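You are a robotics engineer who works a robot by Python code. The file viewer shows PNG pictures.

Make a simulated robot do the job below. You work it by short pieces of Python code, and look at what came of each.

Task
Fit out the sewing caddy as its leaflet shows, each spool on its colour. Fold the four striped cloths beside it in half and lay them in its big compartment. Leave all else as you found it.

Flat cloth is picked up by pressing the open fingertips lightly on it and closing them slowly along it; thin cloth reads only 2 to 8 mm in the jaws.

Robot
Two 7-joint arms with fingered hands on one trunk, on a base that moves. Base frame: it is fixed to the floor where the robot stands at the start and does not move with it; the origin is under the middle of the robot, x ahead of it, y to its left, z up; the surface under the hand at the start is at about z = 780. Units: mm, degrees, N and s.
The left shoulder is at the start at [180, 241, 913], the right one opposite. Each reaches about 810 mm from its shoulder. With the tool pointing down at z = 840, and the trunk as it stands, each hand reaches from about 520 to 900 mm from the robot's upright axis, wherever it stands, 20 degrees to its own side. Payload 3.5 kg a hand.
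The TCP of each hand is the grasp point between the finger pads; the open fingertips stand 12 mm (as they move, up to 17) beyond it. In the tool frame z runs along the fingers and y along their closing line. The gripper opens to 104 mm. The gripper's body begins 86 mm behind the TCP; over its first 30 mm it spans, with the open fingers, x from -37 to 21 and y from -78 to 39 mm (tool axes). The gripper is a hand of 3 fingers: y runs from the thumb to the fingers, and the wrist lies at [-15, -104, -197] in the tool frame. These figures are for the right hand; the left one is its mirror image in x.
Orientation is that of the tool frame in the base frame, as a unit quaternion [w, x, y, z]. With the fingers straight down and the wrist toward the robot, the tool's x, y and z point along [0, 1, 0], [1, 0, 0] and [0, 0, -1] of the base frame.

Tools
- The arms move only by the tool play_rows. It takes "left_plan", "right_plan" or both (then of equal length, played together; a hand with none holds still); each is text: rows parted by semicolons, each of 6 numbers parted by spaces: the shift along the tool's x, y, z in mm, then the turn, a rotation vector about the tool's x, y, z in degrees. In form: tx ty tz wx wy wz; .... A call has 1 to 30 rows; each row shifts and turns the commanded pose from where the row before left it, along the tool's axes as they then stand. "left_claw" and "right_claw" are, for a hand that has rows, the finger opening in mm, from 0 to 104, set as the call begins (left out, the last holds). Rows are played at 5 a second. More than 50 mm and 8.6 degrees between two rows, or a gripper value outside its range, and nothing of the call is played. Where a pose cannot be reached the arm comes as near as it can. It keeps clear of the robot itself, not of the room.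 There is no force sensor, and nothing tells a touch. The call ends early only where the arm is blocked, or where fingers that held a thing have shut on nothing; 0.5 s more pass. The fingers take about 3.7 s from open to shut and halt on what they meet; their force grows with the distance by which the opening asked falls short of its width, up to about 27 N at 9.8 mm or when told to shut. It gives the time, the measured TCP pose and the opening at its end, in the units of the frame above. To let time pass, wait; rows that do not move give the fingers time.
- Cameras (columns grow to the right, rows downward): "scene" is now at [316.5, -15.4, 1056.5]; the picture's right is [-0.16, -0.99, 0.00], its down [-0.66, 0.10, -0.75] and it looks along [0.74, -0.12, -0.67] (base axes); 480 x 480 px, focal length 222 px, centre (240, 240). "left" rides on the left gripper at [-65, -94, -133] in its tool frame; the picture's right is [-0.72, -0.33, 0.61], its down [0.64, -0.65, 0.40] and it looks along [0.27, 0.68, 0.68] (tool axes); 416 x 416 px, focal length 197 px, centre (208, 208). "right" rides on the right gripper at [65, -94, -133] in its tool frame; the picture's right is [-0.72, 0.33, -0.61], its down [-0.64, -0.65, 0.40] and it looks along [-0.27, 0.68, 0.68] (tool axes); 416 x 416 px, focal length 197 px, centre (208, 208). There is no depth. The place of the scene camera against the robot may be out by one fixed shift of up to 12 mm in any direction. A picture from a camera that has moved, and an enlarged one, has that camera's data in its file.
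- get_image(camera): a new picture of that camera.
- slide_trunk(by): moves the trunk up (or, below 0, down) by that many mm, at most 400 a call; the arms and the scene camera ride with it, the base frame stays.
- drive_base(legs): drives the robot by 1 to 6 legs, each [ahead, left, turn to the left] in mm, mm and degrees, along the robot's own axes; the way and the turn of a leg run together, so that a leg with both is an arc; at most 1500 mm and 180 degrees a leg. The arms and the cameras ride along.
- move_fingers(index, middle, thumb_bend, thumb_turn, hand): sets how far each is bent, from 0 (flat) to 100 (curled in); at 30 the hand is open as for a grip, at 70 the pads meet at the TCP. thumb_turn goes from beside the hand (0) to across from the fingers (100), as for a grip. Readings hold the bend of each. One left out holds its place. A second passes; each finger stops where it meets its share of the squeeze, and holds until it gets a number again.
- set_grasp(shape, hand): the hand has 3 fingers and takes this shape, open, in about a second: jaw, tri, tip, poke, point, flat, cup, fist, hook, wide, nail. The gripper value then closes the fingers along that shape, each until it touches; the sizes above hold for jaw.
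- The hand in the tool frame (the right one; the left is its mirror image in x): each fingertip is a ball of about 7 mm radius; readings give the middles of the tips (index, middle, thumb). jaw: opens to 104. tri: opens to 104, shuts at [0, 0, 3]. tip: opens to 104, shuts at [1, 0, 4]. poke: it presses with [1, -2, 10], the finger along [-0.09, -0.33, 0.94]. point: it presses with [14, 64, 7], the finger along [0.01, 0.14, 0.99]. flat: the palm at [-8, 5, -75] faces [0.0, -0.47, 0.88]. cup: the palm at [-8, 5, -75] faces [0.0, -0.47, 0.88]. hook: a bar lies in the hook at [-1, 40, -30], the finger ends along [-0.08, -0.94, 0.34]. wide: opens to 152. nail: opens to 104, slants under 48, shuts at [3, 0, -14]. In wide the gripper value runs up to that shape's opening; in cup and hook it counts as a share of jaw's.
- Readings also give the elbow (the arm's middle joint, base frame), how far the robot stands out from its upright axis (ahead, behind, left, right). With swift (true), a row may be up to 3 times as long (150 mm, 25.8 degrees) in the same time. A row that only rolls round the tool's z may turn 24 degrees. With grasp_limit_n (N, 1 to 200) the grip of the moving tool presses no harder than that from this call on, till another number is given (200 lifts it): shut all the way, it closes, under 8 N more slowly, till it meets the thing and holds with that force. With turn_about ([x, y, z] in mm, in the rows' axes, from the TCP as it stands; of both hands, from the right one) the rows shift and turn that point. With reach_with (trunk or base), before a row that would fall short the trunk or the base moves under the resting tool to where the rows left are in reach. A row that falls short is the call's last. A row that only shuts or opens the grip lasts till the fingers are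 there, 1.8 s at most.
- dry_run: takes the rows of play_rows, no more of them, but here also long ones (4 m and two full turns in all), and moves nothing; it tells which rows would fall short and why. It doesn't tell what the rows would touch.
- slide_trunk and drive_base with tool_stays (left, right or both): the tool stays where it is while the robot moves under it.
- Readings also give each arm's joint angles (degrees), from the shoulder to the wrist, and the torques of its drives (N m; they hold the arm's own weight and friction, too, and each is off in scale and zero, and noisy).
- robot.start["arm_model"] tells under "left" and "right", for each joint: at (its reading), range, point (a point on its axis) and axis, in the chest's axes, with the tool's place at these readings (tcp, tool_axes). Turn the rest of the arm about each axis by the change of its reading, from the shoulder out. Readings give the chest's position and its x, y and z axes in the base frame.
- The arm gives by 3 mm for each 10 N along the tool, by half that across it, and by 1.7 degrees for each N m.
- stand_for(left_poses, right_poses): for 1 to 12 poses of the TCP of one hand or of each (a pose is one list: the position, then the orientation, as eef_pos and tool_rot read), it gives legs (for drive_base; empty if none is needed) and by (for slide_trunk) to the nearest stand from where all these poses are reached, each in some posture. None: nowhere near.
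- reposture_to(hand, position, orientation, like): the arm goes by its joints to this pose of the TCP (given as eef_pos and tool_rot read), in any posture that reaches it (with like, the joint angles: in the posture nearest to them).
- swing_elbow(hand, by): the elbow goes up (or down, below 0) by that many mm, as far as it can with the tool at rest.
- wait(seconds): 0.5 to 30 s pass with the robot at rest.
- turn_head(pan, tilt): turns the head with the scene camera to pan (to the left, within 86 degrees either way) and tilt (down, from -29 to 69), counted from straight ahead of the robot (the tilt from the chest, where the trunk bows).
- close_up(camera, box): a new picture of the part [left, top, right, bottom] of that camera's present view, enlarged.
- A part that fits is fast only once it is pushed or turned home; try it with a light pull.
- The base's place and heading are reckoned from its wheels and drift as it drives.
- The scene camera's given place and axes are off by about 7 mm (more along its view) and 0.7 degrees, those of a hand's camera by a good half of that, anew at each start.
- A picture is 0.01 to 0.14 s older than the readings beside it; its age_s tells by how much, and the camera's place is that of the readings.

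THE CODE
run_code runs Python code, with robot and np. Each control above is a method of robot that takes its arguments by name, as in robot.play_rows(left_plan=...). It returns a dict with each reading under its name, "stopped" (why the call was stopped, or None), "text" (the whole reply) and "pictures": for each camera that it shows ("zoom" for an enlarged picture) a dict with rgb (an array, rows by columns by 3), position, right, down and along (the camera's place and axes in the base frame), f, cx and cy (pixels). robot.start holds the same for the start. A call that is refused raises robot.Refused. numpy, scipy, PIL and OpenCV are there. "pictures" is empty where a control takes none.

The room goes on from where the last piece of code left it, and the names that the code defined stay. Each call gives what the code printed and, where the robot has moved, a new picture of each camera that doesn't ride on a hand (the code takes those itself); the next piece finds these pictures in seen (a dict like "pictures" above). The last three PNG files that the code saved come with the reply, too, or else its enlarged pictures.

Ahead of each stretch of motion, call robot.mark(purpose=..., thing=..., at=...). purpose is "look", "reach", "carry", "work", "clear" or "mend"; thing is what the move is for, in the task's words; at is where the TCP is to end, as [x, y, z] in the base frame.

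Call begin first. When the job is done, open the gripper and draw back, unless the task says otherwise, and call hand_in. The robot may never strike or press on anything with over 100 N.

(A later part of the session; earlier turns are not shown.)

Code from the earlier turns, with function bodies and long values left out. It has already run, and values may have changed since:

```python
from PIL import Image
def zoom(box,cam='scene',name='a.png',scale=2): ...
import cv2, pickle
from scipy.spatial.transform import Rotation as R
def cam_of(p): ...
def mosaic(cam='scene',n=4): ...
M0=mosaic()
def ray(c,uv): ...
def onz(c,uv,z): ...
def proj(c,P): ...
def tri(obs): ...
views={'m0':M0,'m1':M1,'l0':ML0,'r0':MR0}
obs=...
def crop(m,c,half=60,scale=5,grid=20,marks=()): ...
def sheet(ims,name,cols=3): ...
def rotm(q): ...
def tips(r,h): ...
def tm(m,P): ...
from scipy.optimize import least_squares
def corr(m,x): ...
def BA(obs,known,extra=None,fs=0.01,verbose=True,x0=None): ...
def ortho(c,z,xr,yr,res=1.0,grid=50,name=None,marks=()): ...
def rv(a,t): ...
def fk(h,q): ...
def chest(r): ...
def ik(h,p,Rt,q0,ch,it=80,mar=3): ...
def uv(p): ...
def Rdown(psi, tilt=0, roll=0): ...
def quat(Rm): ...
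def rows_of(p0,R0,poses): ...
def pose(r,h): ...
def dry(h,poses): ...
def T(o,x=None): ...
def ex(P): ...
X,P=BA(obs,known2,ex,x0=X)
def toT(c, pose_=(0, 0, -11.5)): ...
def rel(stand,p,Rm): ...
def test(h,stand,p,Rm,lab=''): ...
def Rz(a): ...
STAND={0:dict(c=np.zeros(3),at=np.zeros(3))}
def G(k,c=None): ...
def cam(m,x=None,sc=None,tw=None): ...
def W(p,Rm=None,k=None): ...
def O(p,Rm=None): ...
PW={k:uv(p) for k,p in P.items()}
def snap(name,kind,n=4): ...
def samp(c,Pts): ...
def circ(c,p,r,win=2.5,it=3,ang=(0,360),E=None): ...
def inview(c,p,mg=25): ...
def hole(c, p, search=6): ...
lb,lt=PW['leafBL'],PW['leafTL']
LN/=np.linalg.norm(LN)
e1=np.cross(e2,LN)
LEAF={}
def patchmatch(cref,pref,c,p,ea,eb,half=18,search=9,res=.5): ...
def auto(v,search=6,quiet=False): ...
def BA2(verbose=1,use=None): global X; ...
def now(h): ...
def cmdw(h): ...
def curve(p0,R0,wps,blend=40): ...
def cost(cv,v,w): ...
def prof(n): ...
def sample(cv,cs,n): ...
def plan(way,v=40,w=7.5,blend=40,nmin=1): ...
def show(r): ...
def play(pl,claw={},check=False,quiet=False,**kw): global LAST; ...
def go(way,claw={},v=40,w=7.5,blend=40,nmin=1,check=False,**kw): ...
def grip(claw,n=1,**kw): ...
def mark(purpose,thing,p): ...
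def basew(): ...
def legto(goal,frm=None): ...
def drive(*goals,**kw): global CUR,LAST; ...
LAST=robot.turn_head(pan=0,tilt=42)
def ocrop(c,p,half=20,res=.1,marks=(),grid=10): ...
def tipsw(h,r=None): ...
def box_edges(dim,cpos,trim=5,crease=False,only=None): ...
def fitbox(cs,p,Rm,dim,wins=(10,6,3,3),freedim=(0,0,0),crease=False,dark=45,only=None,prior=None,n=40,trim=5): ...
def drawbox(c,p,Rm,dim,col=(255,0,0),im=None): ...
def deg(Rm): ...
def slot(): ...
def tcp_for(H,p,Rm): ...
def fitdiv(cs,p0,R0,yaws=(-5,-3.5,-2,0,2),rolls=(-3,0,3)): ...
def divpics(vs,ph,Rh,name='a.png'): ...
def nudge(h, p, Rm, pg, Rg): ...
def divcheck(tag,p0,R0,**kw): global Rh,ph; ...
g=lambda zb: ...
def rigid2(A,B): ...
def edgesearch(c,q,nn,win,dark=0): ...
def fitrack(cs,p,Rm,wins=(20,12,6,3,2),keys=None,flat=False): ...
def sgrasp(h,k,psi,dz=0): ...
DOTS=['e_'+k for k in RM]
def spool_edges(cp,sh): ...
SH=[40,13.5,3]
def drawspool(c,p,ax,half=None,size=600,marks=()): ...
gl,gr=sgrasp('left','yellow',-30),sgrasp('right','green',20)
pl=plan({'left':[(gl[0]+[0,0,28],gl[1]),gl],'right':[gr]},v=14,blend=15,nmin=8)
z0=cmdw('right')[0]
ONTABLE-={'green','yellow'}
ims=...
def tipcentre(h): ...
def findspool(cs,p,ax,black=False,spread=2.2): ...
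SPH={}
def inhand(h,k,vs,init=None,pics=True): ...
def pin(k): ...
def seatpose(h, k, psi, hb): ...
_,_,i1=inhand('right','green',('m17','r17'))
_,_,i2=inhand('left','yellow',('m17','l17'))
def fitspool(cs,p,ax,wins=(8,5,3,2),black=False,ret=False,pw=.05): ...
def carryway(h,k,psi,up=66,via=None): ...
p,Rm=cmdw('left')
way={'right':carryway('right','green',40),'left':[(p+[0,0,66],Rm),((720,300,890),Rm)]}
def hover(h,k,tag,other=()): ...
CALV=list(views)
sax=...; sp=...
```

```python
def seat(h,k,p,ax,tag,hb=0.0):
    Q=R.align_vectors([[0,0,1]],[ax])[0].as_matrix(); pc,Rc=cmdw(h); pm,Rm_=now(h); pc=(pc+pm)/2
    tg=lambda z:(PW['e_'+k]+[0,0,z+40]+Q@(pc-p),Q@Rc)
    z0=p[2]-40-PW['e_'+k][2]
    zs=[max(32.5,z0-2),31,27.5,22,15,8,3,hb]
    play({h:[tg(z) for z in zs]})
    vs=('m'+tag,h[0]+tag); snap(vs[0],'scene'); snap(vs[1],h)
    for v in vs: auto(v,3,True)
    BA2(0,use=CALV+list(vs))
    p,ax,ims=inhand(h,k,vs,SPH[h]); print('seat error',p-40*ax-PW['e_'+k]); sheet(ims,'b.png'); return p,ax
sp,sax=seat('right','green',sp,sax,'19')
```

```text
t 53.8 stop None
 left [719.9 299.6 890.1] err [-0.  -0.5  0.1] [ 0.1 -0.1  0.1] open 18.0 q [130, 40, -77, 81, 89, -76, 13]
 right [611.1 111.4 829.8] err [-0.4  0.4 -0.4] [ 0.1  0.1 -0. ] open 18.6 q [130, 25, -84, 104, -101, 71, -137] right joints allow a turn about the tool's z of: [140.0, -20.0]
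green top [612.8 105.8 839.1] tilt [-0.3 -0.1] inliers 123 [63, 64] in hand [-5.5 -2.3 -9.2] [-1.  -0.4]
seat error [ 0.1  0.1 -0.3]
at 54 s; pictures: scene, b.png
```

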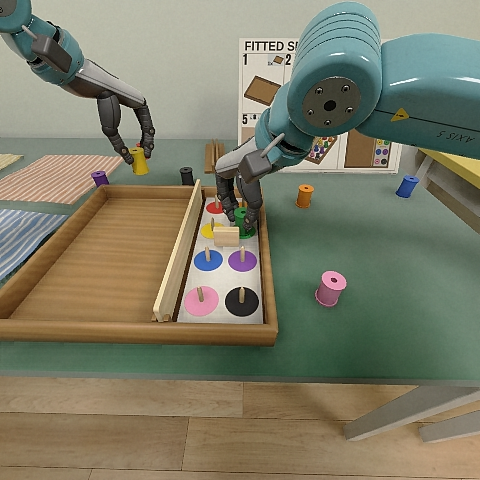

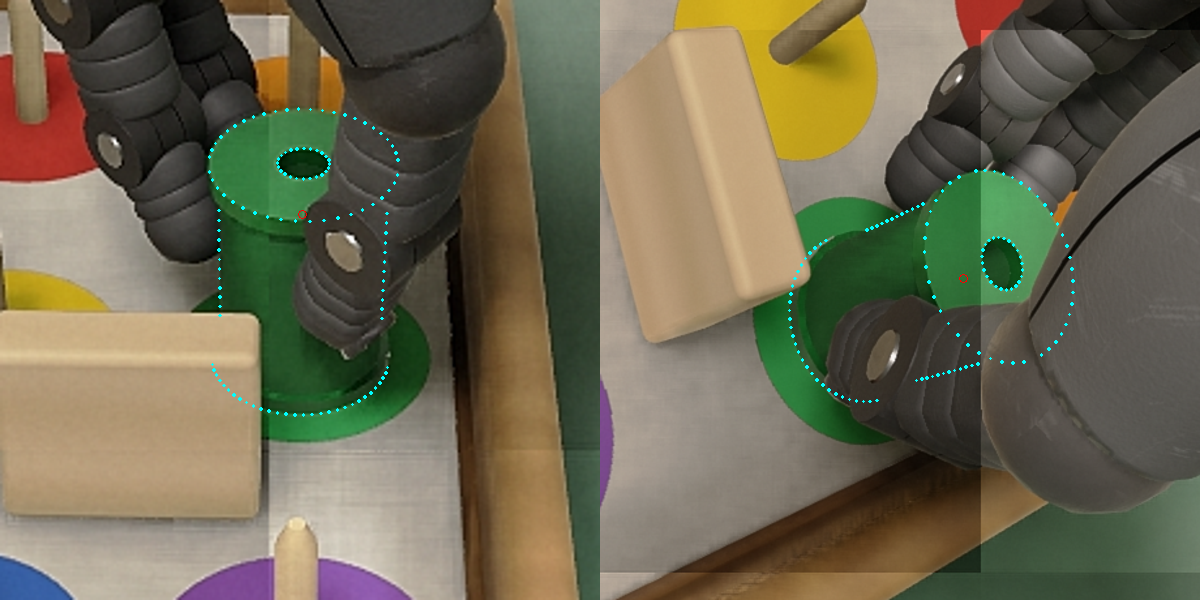

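```python
def release(h,k,op=39):
    p,Rm=cmdw(h); mark('clear',k+' spool',p+[0,0,45]); play({h:[(p,Rm)]*2+[(p+[0,0,1],Rm)]},{h:op},quiet=True)
def reachway(h,k,psi,up=48,zc=872):
    p,Rm=cmdw(h); g=sgrasp(h,k,psi); return [(p+[0,0,up],Rm),(np.array([g[0][0],g[0][1],zc]),g[1]),g]
release('right','green')
tg=seatpose('left','yellow',-30,35)
way={'right':reachway('right','orange',20),'left':[(tg[0]+[10,14,18],tg[1]),tg]}
if go(way,check=True):
    mark('carry','yellow spool',seatpose('left','yellow',-30,0)[0])
    go(way,{'right':47},v=28,blend=22)
    ONTABLE-={'orange'}
    sp,sax=hover('left','yellow','20')
```

```text
8 rows: ['every row is in reach']
t 58.3 stop None
 left [613.2 154.2 867.1] err [-0.4 -0.2  0. ] [-0.2  0.2  0.1] open 18.0 q [133, 30, -81, 106, 81, -78, 49]
 right [721.7 -21.9 812.8] err [-1.5  0.5 -0.9] [-0.1  0.1  0.2] open 45.6 q [126, 35, -85, 89, -104, 70, -143] left joints allow a turn about the tool's z of: [120.0, -140.0] right joints allow a turn about the tool's z of: [110.0, -20.0]
yellow top [612.9 157.5 874.6] tilt [ 0.3 -0.5] inliers 153 [84, 77] in hand [ 2.7 -1.9 -7.5] [-0.2  0.5]
bottom - pin tip [-0.5 -0.2  5.7] pin [613.3 158.  828.9] [[-5.4, 14.5, 4.4], [11.0, 17.1, 3.9], [0.6, -18.8, 3.4]]
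at 58 s; pictures: scene, a.png
```

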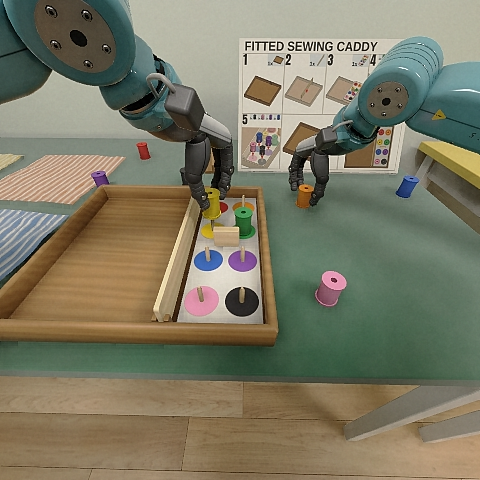

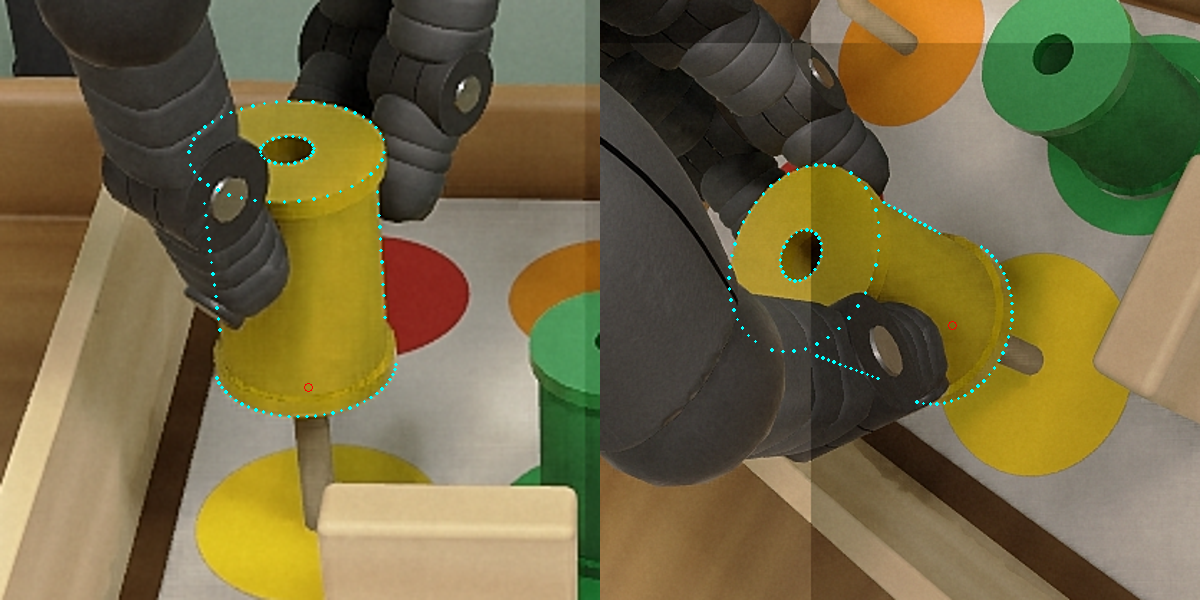

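```python
def seat(h,k,p,ax,tag,hb=0.0,close=None):
    Q=R.align_vectors([[0,0,1]],[ax])[0].as_matrix(); pc,Rc=cmdw(h); pm,Rm_=now(h); pc=(pc+pm)/2
    tg=lambda z:(PW['e_'+k]+[0,0,z+40]+Q@(pc-p),Q@Rc)
    z0=p[2]-40-PW['e_'+k][2]
    zs=[max(32.5,z0-2),31,27.5,22,15,8,3,hb]
    pl={h:[tg(z) for z in zs]}
    if close: pl[close]=[cmdw(close)]*len(zs)
    play(pl,{close:0} if close else {})
    vs=('m'+tag,h[0]+tag); snap(vs[0],'scene'); snap(vs[1],h)
    for v in vs: auto(v,3,True)
    BA2(0,use=CALV+list(vs))
    p,ax,ims=inhand(h,k,vs,SPH[h]); print('seat error',p-40*ax-PW['e_'+k]); sheet(ims,'b.png'); return p,ax
sp,sax=seat('left','yellow',sp,sax,'21',close='right')
snap('r21','right'); _,_,i1=inhand('right','orange',('m21','r21')); sheet(i1,'a.png'); print(LAST['right_fingertips'])
for st in((108,110,0),(105,110,-8),(105,110,-14),(100,130,-18)):
    print(st)
    test('left',st,*sgrasp('left','red',st[2]+5),'red')
    test('left',st,*seatpose('left','red',-30,0),'red place')
    test('right',st,*seatpose('right','orange',25,0),'orange place')
```

```text
t 60.3 stop None
 left [613.2 154.2 831.9] err [-0.6 -0.6  0. ] [ 0.2 -0.   0.1] open 18.0 q [129, 32, -83, 110, 76, -75, 52]
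 right [722.2 -21.8 813. ] err [-1.   0.7 -0.7] [-0.2  0.1  0.2] open 21.1 q [126, 35, -85, 89, -104, 70, -143] left joints allow a turn about the tool's z of: [130.0, -150.0] right joints allow a turn about the tool's z of: [110.0, -20.0]
yellow top [613.1 157.5 839.4] tilt [-0.4 -0.4] inliers 143 [78, 73] in hand [ 2.8 -1.7 -7.5] [-0.3  0.3]
seat error [-0.2 -0.3  0. ]
orange top [721.8 -25.4 821.2] tilt [1.2 0.2] inliers 158 [76, 84] in hand [-3.2 -1.6 -8.2] [-0.4  1. ]
[[6.0, 15.7, 4.1], [-12.0, 16.7, 4.0], [1.6, -19.9, 3.2]]
(108, 110, 0)
red left [859.7 285.4 813.6] | ik 0.1 [127.  43. -88.  70.  68. -74.  45.] elbz 956 | every row is in reach
red place left [575.6  44.  831.9] | ik 0.0 [133.  32. -83. 123.  74. -85.  75.] elbz 993 | every row is in reach
orange place right [575.3  -1.2 831.2] | ik 0.0 [ 130.   26.  -82.  115. -105.   76. -123.] elbz 984 | every row is in reach
(105, 110, -8)
red left [814.3 402.7 813.6] | ik 0.0 [127.  63. -86.  82.  71. -73.  37.] elbz 944 | every row is in reach
red place left [566.9 124.1 831.9] | ik 0.0 [134.  46. -81. 135.  77. -89.  79.] elbz 987 | every row is in reach
orange place right [572.8  79.3 831.2] | ik 0.1 [ 130.   13.  -82.  107. -105.   73. -125.] elbz 988 | right hand would fall short: row 1, 2 (row 1: the arm would meet the other arm; short by 41.0 mm and 3.0 degrees; the last pose is in reach with the trunk moved by 100.0 
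(105, 110, -14)
red left [767.5 485.7 813.6] | ik 0.0 [127.  77. -84.  88.  75. -73.  28.] elbz 934 | every row is in reach
red place left [550.8 182.6 831.9] | ik 4.8 [137.  56. -81. 141.  82. -91.  80.] elbz 984 | every row is in reach
orange place right [561.4 138.7 831.2] | ik 0.0 [ 130.    3.  -82.  101. -104.   72. -128.] elbz 990 | right hand would fall short: row 1, 2 (row 1: the arm would meet the other arm; short by 95.0 mm and 8.0 degrees; the last pose is in reach with the trunk moved by 100.0 
(100, 130, -18)
red left [742.6 520.6 813.6] | ik 0.0 [127.  83. -83.  90.  77. -73.  23.] elbz 929 | every row is in reach
red place left [547.6 203.1 831.9] | ik 10.8 [139.  59. -82. 141.  84. -93.  81.] elbz 986 | every row is in reach
orange place right [561.3 160.1 831.2] | ik 0.0 [ 130.    0.  -81.   97. -103.   70. -132.] elbz 987 | right hand would fall short: row 1, 2 (row 1: the arm would meet the other arm; short by 112.0 mm and 11.0 degrees; the last pose is in reach with the trunk moved by 100.
at 60 s; pictures: scene, b.png, a.png
```

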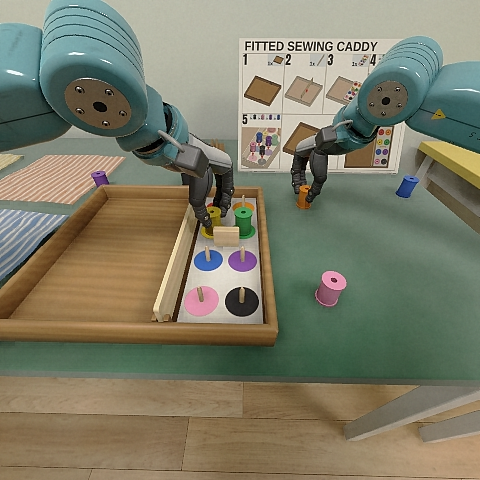

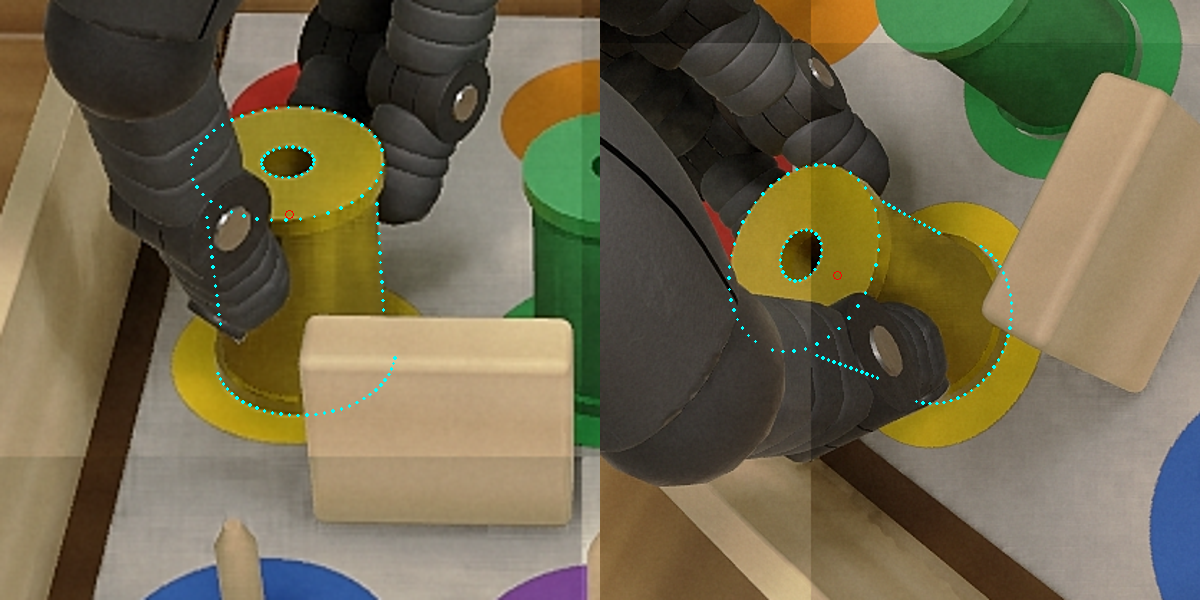

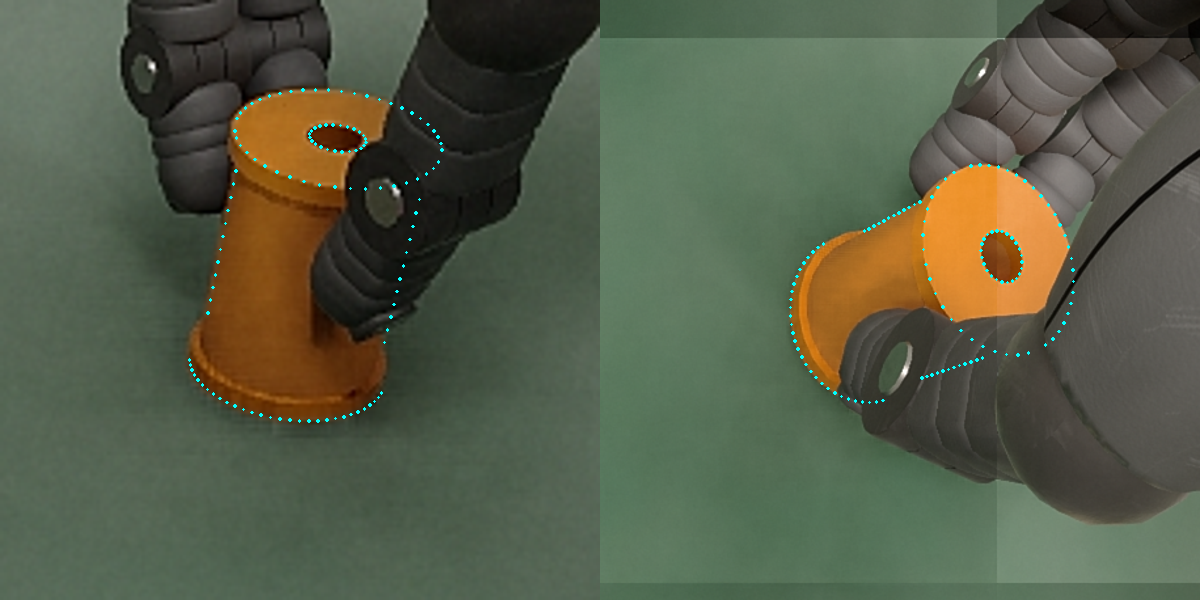

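```python
b=basew(); print(b)
def sgrasp(h,k,psi,dz=0,roll=0):
    Rm=Rdown(psi,0,roll); s=1 if h=='right' else -1
    return PW[k]-[0,0,11.2]-Rm@np.array([-2.5*s,-0.3,3.7])+[0,0,dz],Rm
print(Rdown(0,0,8)[:,2])
for ps in(-10,0,10,20):
    for ro in(0,6,10,14):
        g=sgrasp('left','red',ps,0,ro); p2,R2=O(*g); q,e,pts=ik('left',p2,R2,LAST['left_joint angles'],chest(LAST)); q2,e2,_=ik('left',p2+[0,0,40],R2,q,chest(LAST))
        t=dry('left',[(p2+[-80,0,60],R2),(p2+[0,0,30],R2),(p2,R2)])['text'].split('\n')[0][:110]
        print(ps,ro,round(e,1),round(e2,1),np.round(q),t)
```

```text
[  7.7 109.7  -0.1]
[-0.1  0.  -1. ]
-10 0 94.1 97.9 [120.  14. -83.  17.  87. -53.  -7.] left hand would fall short: row 1, 2, 3 (row 1: the arm is stretched; short by 50.0 mm and 2.0 degrees; no cle
-10 6 108.6 112.7 [121.  14. -85.  17.  87. -58.  -6.] left hand would fall short: row 1, 2, 3 (row 1: the arm is stretched; short by 75.0 mm and 5.0 degrees; no cle
-10 10 118.4 122.6 [122.  13. -85.  17.  87. -61.  -6.] left hand would fall short: row 1, 2, 3 (row 1: the arm is stretched; short by 89.0 mm and 6.0 degrees; no cle
-10 14 128.2 132.6 [122.  13. -86.  17.  87. -63.  -6.] left hand would fall short: row 1, 2, 3 (row 1: the arm is stretched; short by 102.0 mm and 7.0 degrees; no cl
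0 0 89.7 93.7 [121.  13. -87.  17.  83. -52.   6.] left hand would fall short: row 1, 2, 3 (row 1: the arm is stretched; short by 45.0 mm and 4.0 degrees; no cle
0 6 104.9 109.1 [121.  13. -87.  17.  83. -57.   6.] left hand would fall short: row 1, 2, 3 (row 1: the arm is stretched; short by 69.0 mm and 6.0 degrees; no cle
0 10 115.1 119.4 [122.  13. -87.  17.  84. -60.   6.] left hand would fall short: row 1, 2, 3 (row 1: the arm is stretched; short by 84.0 mm and 7.0 degrees; no cle
0 14 125.3 129.8 [122.  13. -88.  17.  84. -63.   6.] left hand would fall short: row 1, 2, 3 (row 1: the arm is stretched; short by 98.0 mm and 9.0 degrees; no cle
10 0 87.2 91.5 [121.  12. -91.  17.  78. -53.  20.] left hand would fall short: row 1, 2, 3 (row 1: the arm is stretched; short by 42.0 mm and 5.0 degrees; no cle
10 6 102.7 107.1 [122.  12. -90.  17.  79. -58.  19.] left hand would fall short: row 1, 2, 3 (row 1: the arm is stretched; short by 66.0 mm and 7.0 degrees; no cle
10 10 113.0 117.4 [122.  12. -90.  17.  80. -61.  18.] left hand would fall short: row 1, 2, 3 (row 1: the arm is stretched; short by 83.0 mm and 9.0 degrees; no cle
10 14 123.3 127.8 [123.  12. -89.  17.  81. -64.  17.] left hand would fall short: row 1, 2, 3 (row 1: the arm is stretched; short by 96.0 mm and 12.0 degrees; no cl
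20 0 87.0 91.5 [122.  10. -93.  17.  73. -56.  33.] left hand would fall short: row 1, 2, 3 (row 1: the arm is stretched; short by 43.0 mm and 6.0 degrees; no cle
20 6 102.1 106.5 [122.  11. -92.  17.  75. -60.  31.] left hand would fall short: row 1, 2, 3 (row 1: the arm is stretched; short by 66.0 mm and 9.0 degrees; no cle
20 10 112.2 116.6 [123.  11. -91.  17.  77. -63.  29.] left hand would fall short: row 1, 2, 3 (row 1: the arm is stretched; short by 80.0 mm and 11.0 degrees; no cl
20 14 122.2 126.8 [123.  11. -91.  17.  78. -65.  28.] left hand would fall short: row 1, 2, 3 (row 1: the arm is stretched; short by 94.0 mm and 13.0 degrees; no cl
at 60 s; pictures: scene
```

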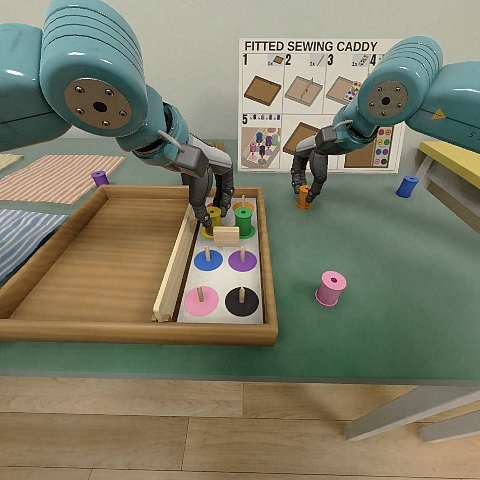

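```python
def asif(stand,p,Rm):
    p2,R2=rel(stand,p,Rm); x,y,hd=LAST['robot x, y, heading']
    return Rz(hd)@p2+[x,y,0],Rz(hd)@R2
def test(h,stand,p,Rm,lab='',dr=True):
    p2,R2=asif(stand,p,Rm)
    q,e,pts=ik(h,p2,R2,LAST[h+'_joint angles'],chest(LAST))
    t=dry(h,[(p2+[0,0,60],R2),(p2,R2)])['text'].split('\n')[0] if dr else ''
    print(lab,h,rel(stand,p,Rm)[0],'| ik',round(e,1),np.round(q),'elbz',round(pts[3][2]),'|',t[:150])
for st in((108,110,0),(105,110,-8),(100,100,-12)):
    print(st)
    test('left',st,*sgrasp('left','red',st[2]+5),'red')
    test('left',st,*seatpose('left','red',-30,0),'red place',False)
    test('right',st,*seatpose('right','orange',25,0),'orange place',False)
    test('right',st,*sgrasp('right','blue',0),'blue',False)
    test('left',st,*sgrasp('left','black',-30),'black',False)
for k,h,ps in(('black','left',-45),('pink','right',35),('purple','left',-30),('blue','right',30)): test(h,(0,125,0),*seatpose(h,k,ps,0),k,False)
test('right',(0,125,0),*sgrasp('right','pink',35),'pink pick')
```

```text
(108, 110, 0)
red left [860.7 285.  813.6] | ik 0.9 [126.  10. -83.  11.  79. -63.   7.] elbz 964 | left hand would fall short: row 1, 2 (row 1: the arm is stretched; short by 19.0 mm and 2.0 degrees; another posture of the arm reaches the last pose;
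red place left [575.6  44.  831.9] | ik 0.0 [130.  33. -82. 116.  76. -77.  57.] elbz 979 | 
orange place right [575.3  -1.2 831.2] | ik 0.0 [ 131.   24.  -84.  113. -108.   81. -113.] elbz 990 | 
blue right [ 661.8 -372.6  813.7] | ik 0.1 [ 127.   69.  -84.  101. -104.   73. -146.] elbz 940 | 
black left [696.3 126.7 813.6] | ik 0.1 [125.  37. -83.  92.  80. -68.  27.] elbz 952 | 
(105, 110, -8)
red left [815.3 402.3 813.6] | ik 0.0 [125.  37. -84.  42.  80. -66.  10.] elbz 953 | every row is in reach
red place left [566.9 124.1 831.9] | ik 0.0 [131.  47. -81. 125.  77. -79.  58.] elbz 972 | 
orange place right [572.8  79.3 831.2] | ik 0.0 [ 131.   11.  -84.  102. -108.   77. -118.] elbz 991 | 
blue right [ 710.2 -276.5  813.7] | ik 0.0 [ 126.   53.  -85.   93. -104.   71. -146.] elbz 949 | 
black left [674.9 222.8 813.6] | ik 0.0 [125.  52. -83. 101.  80. -70.  28.] elbz 947 | 
(100, 100, -12)
red left [787.9 469.  813.6] | ik 0.2 [125.  45. -83.  43.  83. -66.   3.] elbz 951 | every row is in reach
red place left [559.6 174.1 831.9] | ik 0.1 [131.  56. -81. 128.  79. -80.  56.] elbz 965 | 
orange place right [568.7 129.9 831.2] | ik 0.3 [ 131.    2.  -84.   93. -107.   75. -122.] elbz 991 | 
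blue right [ 730.6 -215.4  813.7] | ik 0.1 [ 126.   43.  -85.   88. -104.   70. -145.] elbz 953 | 
black left [660.5 280.2 813.6] | ik 0.1 [125.  61. -82. 103.  82. -70.  26.] elbz 942 | 
black left [471.8 -20.9 831.9] | ik 0.1 [132.  24. -79. 127.  79. -77.  63.] elbz 994 | 
pink right [472.8  38.  831.2] | ik 0.1 [ 134.   18.  -80.  126. -105.   83. -103.] elbz 1007 | 
purple left [542.8 -21.8 831.9] | ik 0.0 [132.  21. -82. 115.  74. -80.  68.] elbz 994 | 
blue right [543.2  37.4 831.2] | ik 0.2 [ 132.   18.  -83.  114. -107.   81. -111.] elbz 995 | 
pink pick right [ 489.7 -133.5  813.7] | ik 0.0 [ 130.   57.  -79.  140.  -97.   75. -127.] elbz 961 | every row is in reach
at 60 s; pictures: scene
```

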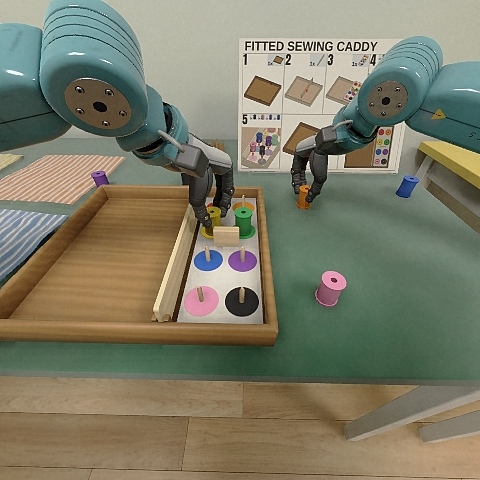

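```python
release('left','yellow',38)
p,Rm=cmdw('left')
way={'left':[(p+[0,0,52],Rm),((740,330,890),Rdown(-10)),((835,480-5,880),Rdown(5))],'right':carryway('right','orange',25)}
# left ends where the coming base move brings it over red
A2=(105,110,-8); gp=sgrasp('left','red',-3,62); pl_,Rl_=rel(A2,gp[0]-[25,0,0],gp[1]); b=basew()
pw=Rz(b[2])@pl_+[b[0],b[1],0]; print(pw)
way['left']=[(p+[0,0,52],Rm),(pw,Rz(b[2])@Rl_)]
if go(way,check=True):
    mark('carry','orange spool',seatpose('right','orange',25,0)[0])
    go(way,{'left':47},v=36,blend=22)
    sp,sax=hover('right','orange','22')
```

```text
[799.4 506.5 875.6]
13 rows: ['every row is in reach']
t 65.6 stop None
 left [798.2 506.5 875.3] err [-1.2  0.  -0.3] [0.  0.  0.1] open 43.7 q [132, 40, -83, 49, 79, -74, 13]
 right [682.4 109.9 865.4] err [-0.9  1.1 -0.8] [-0.  -0.1 -0.2] open 22.0 q [133, 18, -84, 86, -103, 75, -133] left joints allow a turn about the tool's z of: [20.0, -60.0] right joints allow a turn about the tool's z of: [100.0, -20.0]
orange top [683.  105.4 872.2] tilt [-2.9  1.1] inliers 104 [30, 88] in hand [-4.3 -1.1 -6.8] [ 1.7 -1.1]
bottom - pin tip [1.3 0.6 5.2] pin [683.7 104.1 827.1] [[6.0, 14.7, 4.1], [-11.6, 16.6, 4.1], [-0.9, -20.4, 3.6]]
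at 66 s; pictures: scene, a.png
```

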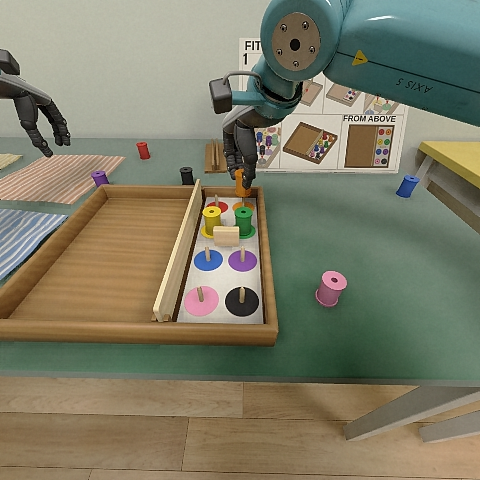

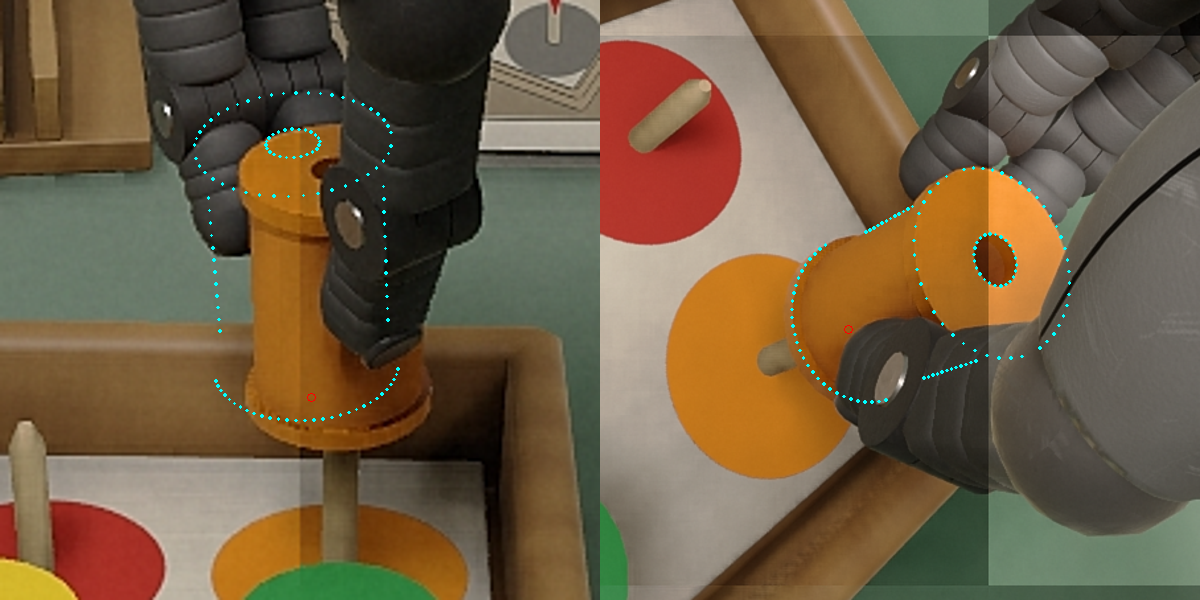

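```python
for v in('m20','m21','m22'):
    m=views[v]; print(v,m['position'].tolist(),m['along'].tolist(),m['right'].tolist(),m['tw'],m['rd']['robot x, y, heading'],m['rd']['chest position'],m['rd']['head pan, tilt'],m['last']['position'],m['last']['along'].tolist())
    print({k:np.round(proj(cam(m),PW[k])-o[v],1).tolist() for k,o in obs.items() if v in o})
m=views['r22']; print(m['tw'],{k:np.round(proj(cam(m),PW[k])-o['r22'],1).tolist() for k,o in obs.items() if 'r22' in o})
print(np.array2string(X,precision=2),STAND)
```

```text
m20 [342.0, 41.3, 1057.0] [0.7287, -0.148, -0.6686] [-0.199, -0.98, 0.0001] [ 0. -0.  0.  0.  0.  0.] [29.1, 105.5, -11.7] [190.3, 72.1, 922.8] [0.0, 42.0] [ 342.    41.3 1057. ] [0.7287, -0.148, -0.6686]
{'red': [0.1, -0.2], 'purple': [0.1, -0.1], 'pink': [-0.2, 0.0], 'L0': [-0.2, -0.1], 'L1': [-0.2, -0.1], 'L2': [-0.2, -0.2], 'L3': [-0.2, -0.1], 'L4': [-0.2, -0.1], 'L5': [-0.2, -0.2], 'L7': [-0.1, -0.1], 'L8': [-0.2, -0.1], 'L12': [-0.2, -0.2], 'L13': [-0.2, -0.1], 'L14': [-0.0, -0.1], 'blue': [-0.1, 0.0], 'e_pink': [-4.7, -0.7], 'e_black': [-4.9, 3.5], 'e_blue': [-0.7, 0.7], 'e_purple': [-0.5, 4.3], 'e_yellow': [1.3, 2.7], 'e_green': [2.1, 3.1], 'e_orange': [1.8, 2.2]}
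m21 [342.1, 41.3, 1057.0] [0.7287, -0.148, -0.6687] [-0.199, -0.98, 0.0] [ 0.1 -0.   0.  -0.   0.   0. ] [29.1, 105.4, -11.7] [190.3, 72.1, 922.8] [0.0, 42.0] [ 342.1   41.3 1057. ] [0.7287, -0.148, -0.6687]
{'purple': [0.2, -0.1], 'pink': [-0.2, -0.0], 'L0': [-0.1, -0.2], 'L1': [-0.2, -0.1], 'L2': [-0.2, -0.1], 'L3': [-0.2, -0.1], 'L4': [-0.2, -0.1], 'L5': [-0.1, -0.1], 'L7': [-0.1, -0.1], 'L8': [-0.1, -0.1], 'L12': [-0.2, -0.2], 'L13': [-0.2, -0.1], 'L14': [-0.2, -0.2], 'blue': [-0.1, 0.0], 'e_pink': [-4.5, -0.7], 'e_black': [-4.7, 3.5], 'e_blue': [-0.6, 0.7], 'e_purple': [-0.4, 4.3], 'e_yellow': [1.2, 3.2], 'e_green': [2.2, 3.1], 'e_orange': [1.9, 2.1]}
m22 [342.5, 41.3, 1056.3] [0.7287, -0.148, -0.6686] [-0.1989, -0.98, 0.0001] [ 1.8 -7.1 -0.3 -1.7  0.   3.1] [29.1, 105.5, -11.7] [190.6, 72.1, 922.2] [0.0, 42.0] [ 342.5   41.3 1056.3] [0.7287, -0.148, -0.6686]
{'red': [-27.2, 1.8], 'black': [-19.4, -3.4], 'purple': [-20.3, 16.4], 'pink': [0.8, -24.4], 'L0': [-18.8, 0.5], 'L1': [0.1, -1.3], 'L6': [203.6, 258.7], 'L8': [28.1, 45.9], 'L10': [45.5, 46.9], 'L11': [290.5, 364.9], 'L12': [195.4, 239.4], 'L13': [93.3, 112.6], 'L14': [92.5, 129.0], 'blue': [-11.5, -51.4], 'e_pink': [5.2, 1.5], 'e_black': [3.6, -2.7], 'e_blue': [0.4, 0.2], 'e_purple': [0.1, -3.3], 'e_yellow': [-4.2, -0.4], 'e_green': [-3.3, -6.8], 'e_red': [-8.8, -4.3], 'e_orange': [-8.0, -10.0]}
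[-0.1 -0.  -0.2  0.1 -0.  -0. ] {'red': [-0.2, -0.1], 'black': [-0.5, -0.8], 'purple': [0.3, -0.1], 'e_yellow': [0.2, 0.0], 'e_green': [-0.0, 0.1], 'e_red': [-0.0, 0.3], 'e_orange': [-0.1, 0.2]}
[-1.61  9.07  4.   -0.74 -0.22 -0.46 -0.28  0.12 -9.9  -0.06 -0.21 -0.1   1.75 -1.4   5.15 -0.08  0.03  0.09 -8.96 -1.87  4.47  0.   -0.   -0.  ] {0: {'c': array([0., 0., 0.]), 'at': array([0., 0., 0.])}, 1: {'at': array([128.6,  63.2,   0. ]), 'c': array([2.1, 0.2, 0.1])}, 2: {'at': array([ 29.5, 105.3,   0. ]), 'c': array([0.2, 0.6, 0. ])}}
at 66 s; pictures: none, as the robot has not moved
```

```python
def patchmatch(cref,pref,c,p,ea,eb,half=18,search=9,res=.5):
    def pat(cc,pp,h):
        g=np.arange(-h,h+.01,res); return cv2.GaussianBlur(samp(cc,pp+g[:,None,None]*ea+g[None,:,None]*eb).astype(np.float32),(0,0),1)
    A=pat(c,p,half+search); B=pat(cref,pref,half); k=int(search/res)
    if A[k:-k,k:-k].mean(2).std()<6: return p,0
    Mt=cv2.matchTemplate(A,B,cv2.TM_CCOEFF_NORMED); i,j=np.unravel_index(Mt.argmax(),Mt.shape)
    if min(i,j)==0 or max(i,j)==Mt.shape[0]-1: return p,0
    di=.5*(Mt[i-1,j]-Mt[i+1,j])/(Mt[i-1,j]-2*Mt[i,j]+Mt[i+1,j]); dj=.5*(Mt[i,j-1]-Mt[i,j+1])/(Mt[i,j-1]-2*Mt[i,j]+Mt[i,j+1])
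    if not(abs(di)<1 and abs(dj)<1): return p,0
    return p+((i+di)*res-search)*ea+((j+dj)*res-search)*eb,float(Mt.max())
def clean(v,th=2.0):
    c=cam(views[v]); ks=[k for k in obs if v in obs[k]]
    if len(ks)<4: return
    Pp=np.array([PW[k] for k in ks]); Q=np.array([obs[k][v] for k in ks])
    def f(z):
        d=(Pp-c['position'])@R.from_rotvec(np.radians(z[3:])).as_matrix()+c['position']+z[:3]
        return np.r_[(proj(c,d)-Q).ravel(),z*[.1,.1,.1,1,1,1]]
    z=np.zeros(6)
    for s in(6,2,1): z=least_squares(f,z,loss='cauchy',f_scale=s).x
    e=np.linalg.norm(f(z)[:-6].reshape(-1,2),axis=1)
    for k,a in zip(ks,e):
        if not a<th: del obs[k][v]; print('drop',v,k,round(a,1))
_auto=auto
def auto(v,search=6,quiet=True):
    g=_auto(v,search,quiet); clean(v); return g
for v in('m22','r22'):
    views[v]['tw']=np.zeros(6)
    for o in obs.values(): o.pop(v,None)
BA2(0); BA2(0)
for v in('m22','r22'): auto(v,3)
BA2(1)
SPH['right']=(np.array([-3.2,-1.6,-8.2]),np.array([0,0,-1.]))
sp,sax,ims=inhand('right','orange',('m22','r22'),SPH['right']); print(sp-40*sax-pin('orange'),pin('orange')); sheet(ims,'a.png')
```

```text
drop m22 L0 45.1
drop m22 L1 57.5
drop m22 L8 79.8
drop m22 L10 114.9
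drop m22 L11 534.4
drop m22 L12 356.5
drop m22 L13 185.4
drop m22 L14 193.8
rms 0.19 X [-1.77  8.91  4.07 -0.72 -0.25 -0.48 -0.35  0.03 -9.69 -0.08 -0.2  -0.11  1.79 -1.58  5.61 -0.06  0.01  0.1  -8.75 -2.35  4.12]
{1: [1.96, 0.37, 0.12], 2: [0.14, 0.73, 0.05]}
ribFL [719.8 202.3 820.6] sd [0.6 0.4 0.4]
ribNL [437.8 204.6 820.5] sd [0.4 0.3 0.5]
pink [491.2 -10.6 821.1] sd [0.4 0.3 0.3]
red [968.1 397.5 821.1] sd [0.9 0.6 0.4]
m0 54 [-0.3   0.08 -0.56 -0.03 -0.03 -0.02] {'known52': [4.1, -5.6], 'known53': [4.1, -7.2]}
m1 20 [-0.14  0.11  0.01 -0.   -0.   -0.01] {'known17': [-2.5, 1.0], 'known19': [1.7, 2.8]}
l0 26 [ 0.28 -0.22  0.06  0.05  0.02 -0.02] {'known24': [0.4, 4.0]}
l2 19 [ 0.02  0.27 -0.08 -0.02 -0.02 -0.01] {'known17': [3.9, 0.5], 'known18': [1.6, 2.0]}
orange top [681.6 106.5 874. ] tilt [-0.8  1. ] inliers 142 [63, 80] in hand [-3.  -2.  -8.6] [0.8 0.7]
[-0.8  0.6  5.1] [683.  105.2 828.9]
at 66 s; pictures: a.png
```

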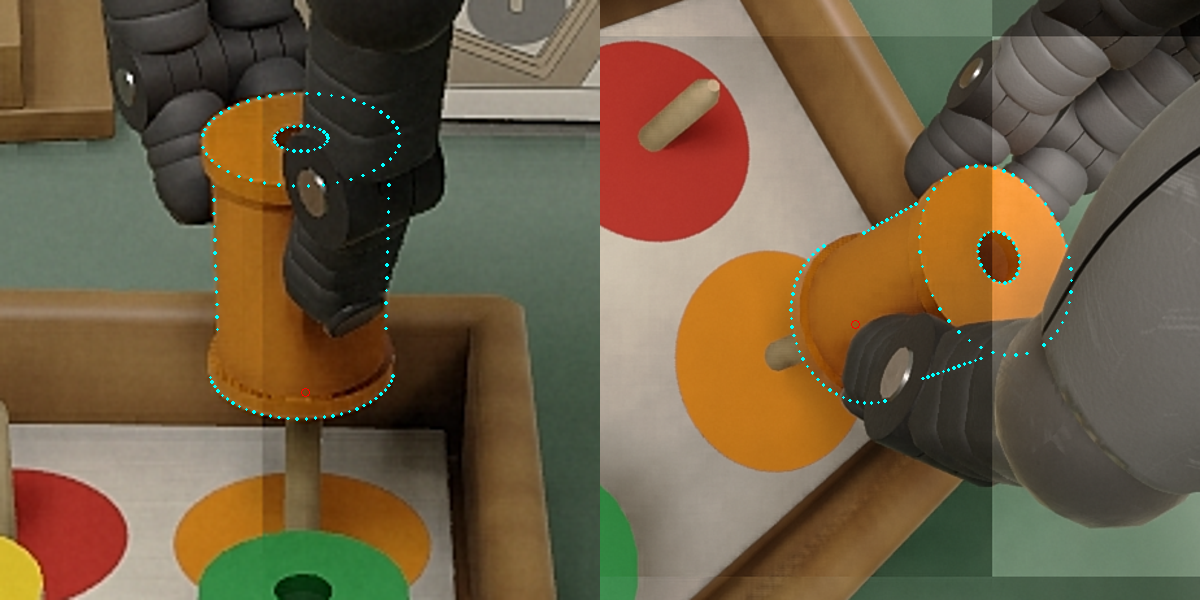

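```python
CALV=[v for v in views if v not in('m13','r13','m17','r17','l17','l3','m5','m6','l4','r21')]
sp,sax=seat('right','orange',sp,sax,'23')
```

```text
t 67.5 stop None
 left [798.1 506.  875.8] err [-1.1 -0.7  0.2] [-0.   0.2  0.2] open 43.7 q [132, 40, -83, 49, 79, -74, 14]
 right [683.5 109.2 831. ] err [-0.6  0.8 -0.2] [ 0.   0.1 -0.4] open 19.5 q [130, 19, -86, 88, -105, 72, -131] right joints allow a turn about the tool's z of: [100.0, -20.0]
drop m23 red 3.9
drop m23 black 3.5
drop m23 purple 9.6
drop m23 pink 6.5
drop m23 L0 2.4
drop m23 L1 209.1
drop m23 L2 74.8
drop m23 L3 12.2
drop m23 L5 23.3
drop m23 L6 168.9
drop m23 L7 37.0
drop m23 L10 177.7
drop m23 L11 241.2
drop m23 L12 240.9
drop m23 L13 172.1
drop m23 L14 163.1
drop m23 blue 27.6
drop m23 e_pink 4.0
drop m23 e_green 3.1
drop m23 e_red 2.5
drop m23 e_orange 4.9
orange top [682.8 105.8 839.2] tilt [-1.1 -0.3] inliers 117 [52, 79] in hand [-2.7 -1.9 -8.2] [ 1.1 -0.5]
seat error [ 0.6  0.9 -0.2]
at 67 s; pictures: scene, b.png
```

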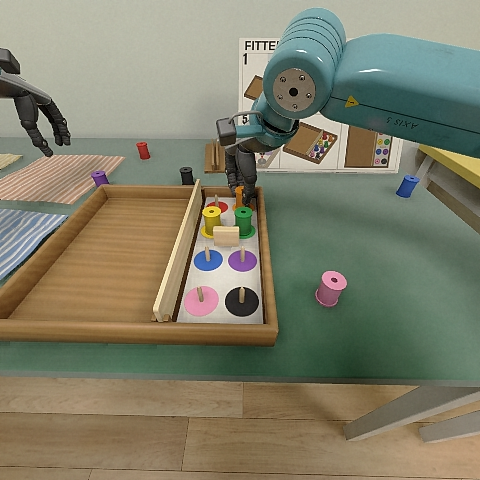

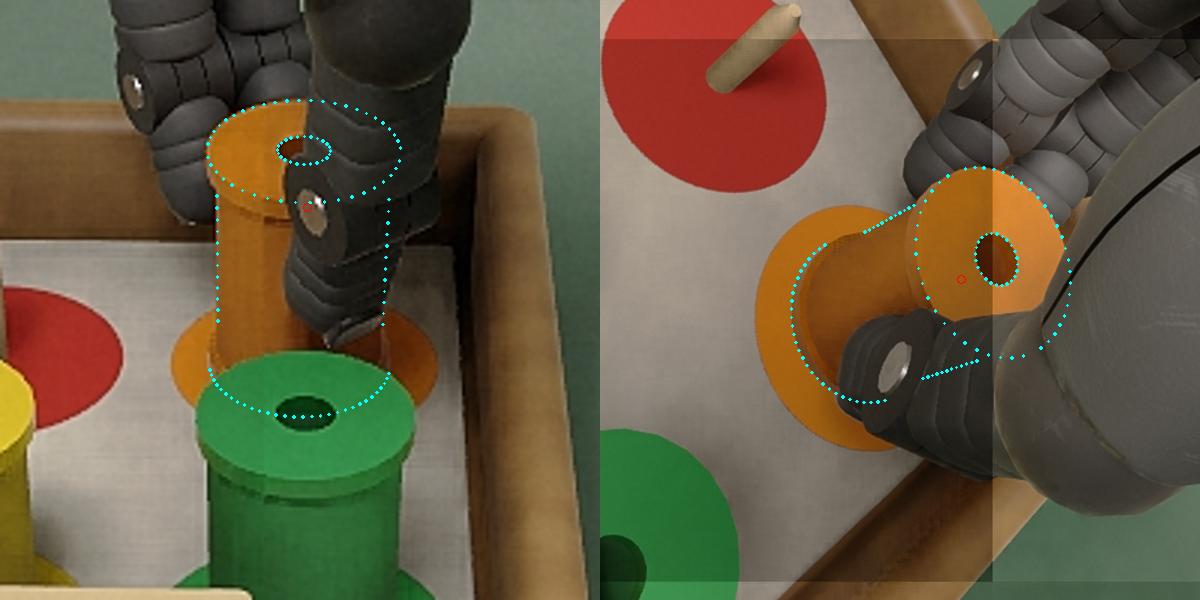

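```python
print(e1,e2)
LE2=(lt-lb)/np.linalg.norm(lt-lb); LE1=np.cross(LE2,LN)
def _auto(v,search=6,quiet=True):
    c=cam(views[v]); got=[]
    for k in LEAF:
        if v!='m0' and inview(c,PW[k],40):
            c0_=cam(M0); d=ray(c0_,LEAF[k]); pr_=c0_['position']+d*((PW[k]-c0_['position'])@LN)/(d@LN)
            p,s=patchmatch(c0_,pr_,c,PW[k],LE1,LE2,search=search+3)
            if s>.85: obs[k][v]=tuple(proj(c,p)); got.append((k,p-PW[k]))
    for k in ONTABLE:
        if inview(c,PW[k]):
            p,r,fr,s=hole(c,PW[k],search)
            if s>.7 and fr>.6 and abs(r-4.1)<.5: obs[k][v]=tuple(proj(c,p)); got.append((k,p-PW[k]))
    for k in DOTS:
        if inview(c,PW[k],40):
            p,r,fr=circ(c,PW[k],22,min(search,4),4)
            if fr>.6 and abs(r-22)<.5: obs[k][v]=tuple(proj(c,p)); got.append((k,p-PW[k]))
    if not quiet: print(v,'; '.join(f'{k} {d}' for k,d in got))
    return got
for v in('m22','r22','m23','r23'):
    views[v]['tw']=np.zeros(6)
    for o in obs.values(): o.pop(v,None)
    auto(v,3)
BA2(0,use=CALV+['m23','r23'])
release('right','orange',39)
p,Rm=cmdw('right'); gp=sgrasp('right','blue',0,62); pl_,Rl_=rel(A2,gp[0]-[25,0,0],gp[1]); b=basew()
way={'right':[(p+[0,0,52],Rm),(Rz(b[2])@pl_+[b[0],b[1],0],Rz(b[2])@Rl_)]}
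if go(way,check=True):
    mark('reach','blue spool',sgrasp('right','blue',0)[0])
    go(way,{'right':47},v=38,blend=22,quiet=True)
    mark('reach','red spool',sgrasp('left','red',-3)[0])
    drive(A2)
    snap('m24','scene'); snap('l24','left'); snap('r24','right')
    for v in('m24','l24','r24'): auto(v,10)
    CALV+=['m24','l24','r24']; BA2(1,use=CALV); print(basew())
    sheet([Image.fromarray(views[v]['rgb']).resize((800,800),Image.LANCZOS) for v in('l24','r24')],'a.png')
```

```text
[ 0. -1. -0.] 126.7688802703337
10 rows: ['every row is in reach']
t 73.3 stop None
 left [942.3 396.7 875.3] err [0. 0. 0.] [0. 0. 0.] open 43.7 q [132, 40, -83, 49, 79, -74, 13]
 right [ 745.2 -260.4  874.6] err [0. 0. 0.] [0. 0. 0.] open 44.3 q [133, 54, -82, 94, -99, 79, -146]
base [108.6 106.9  -7.8] [280.5, 31.9, 922.1] [850.0, 240.0, 480.0, 540.0]
rms 0.2 X [-1.78  8.87  4.13 -0.72 -0.24 -0.48 -0.39  0.01 -9.64 -0.08 -0.2  -0.11  1.82 -1.6   5.61 -0.07  0.01  0.09 -8.78 -2.38  4.14]
{1: [1.94, 0.42, 0.12], 2: [0.14, 0.73, 0.06], 3: [1.41, -0.29, 0.12]}
ribFL [719.8 202.2 820.6] sd [0.6 0.4 0.4]
ribNL [437.8 204.6 820.5] sd [0.4 0.3 0.5]
pink [491.2 -10.7 821.2] sd [0.4 0.3 0.3]
red [967.9 397.3 821.1] sd [0.8 0.6 0.4]
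m0 54 [-0.33  0.09 -0.59 -0.03 -0.03 -0.02] {'known52': [4.0, -5.4], 'known53': [4.0, -7.0]}
m1 20 [-0.15  0.12  0.02 -0.01 -0.   -0.01] {'known17': [-2.6, 1.0], 'known19': [1.6, 2.8]}
l0 26 [ 0.3  -0.21  0.05  0.05  0.03 -0.02] {'known24': [0.4, 4.1]}
l2 19 [ 0.03  0.25 -0.08 -0.03 -0.02 -0.01] {'known17': [4.0, 0.6], 'known18': [1.7, 2.1]}
[109.8 105.9  -7.8]
at 73 s; pictures: scene, a.png
```

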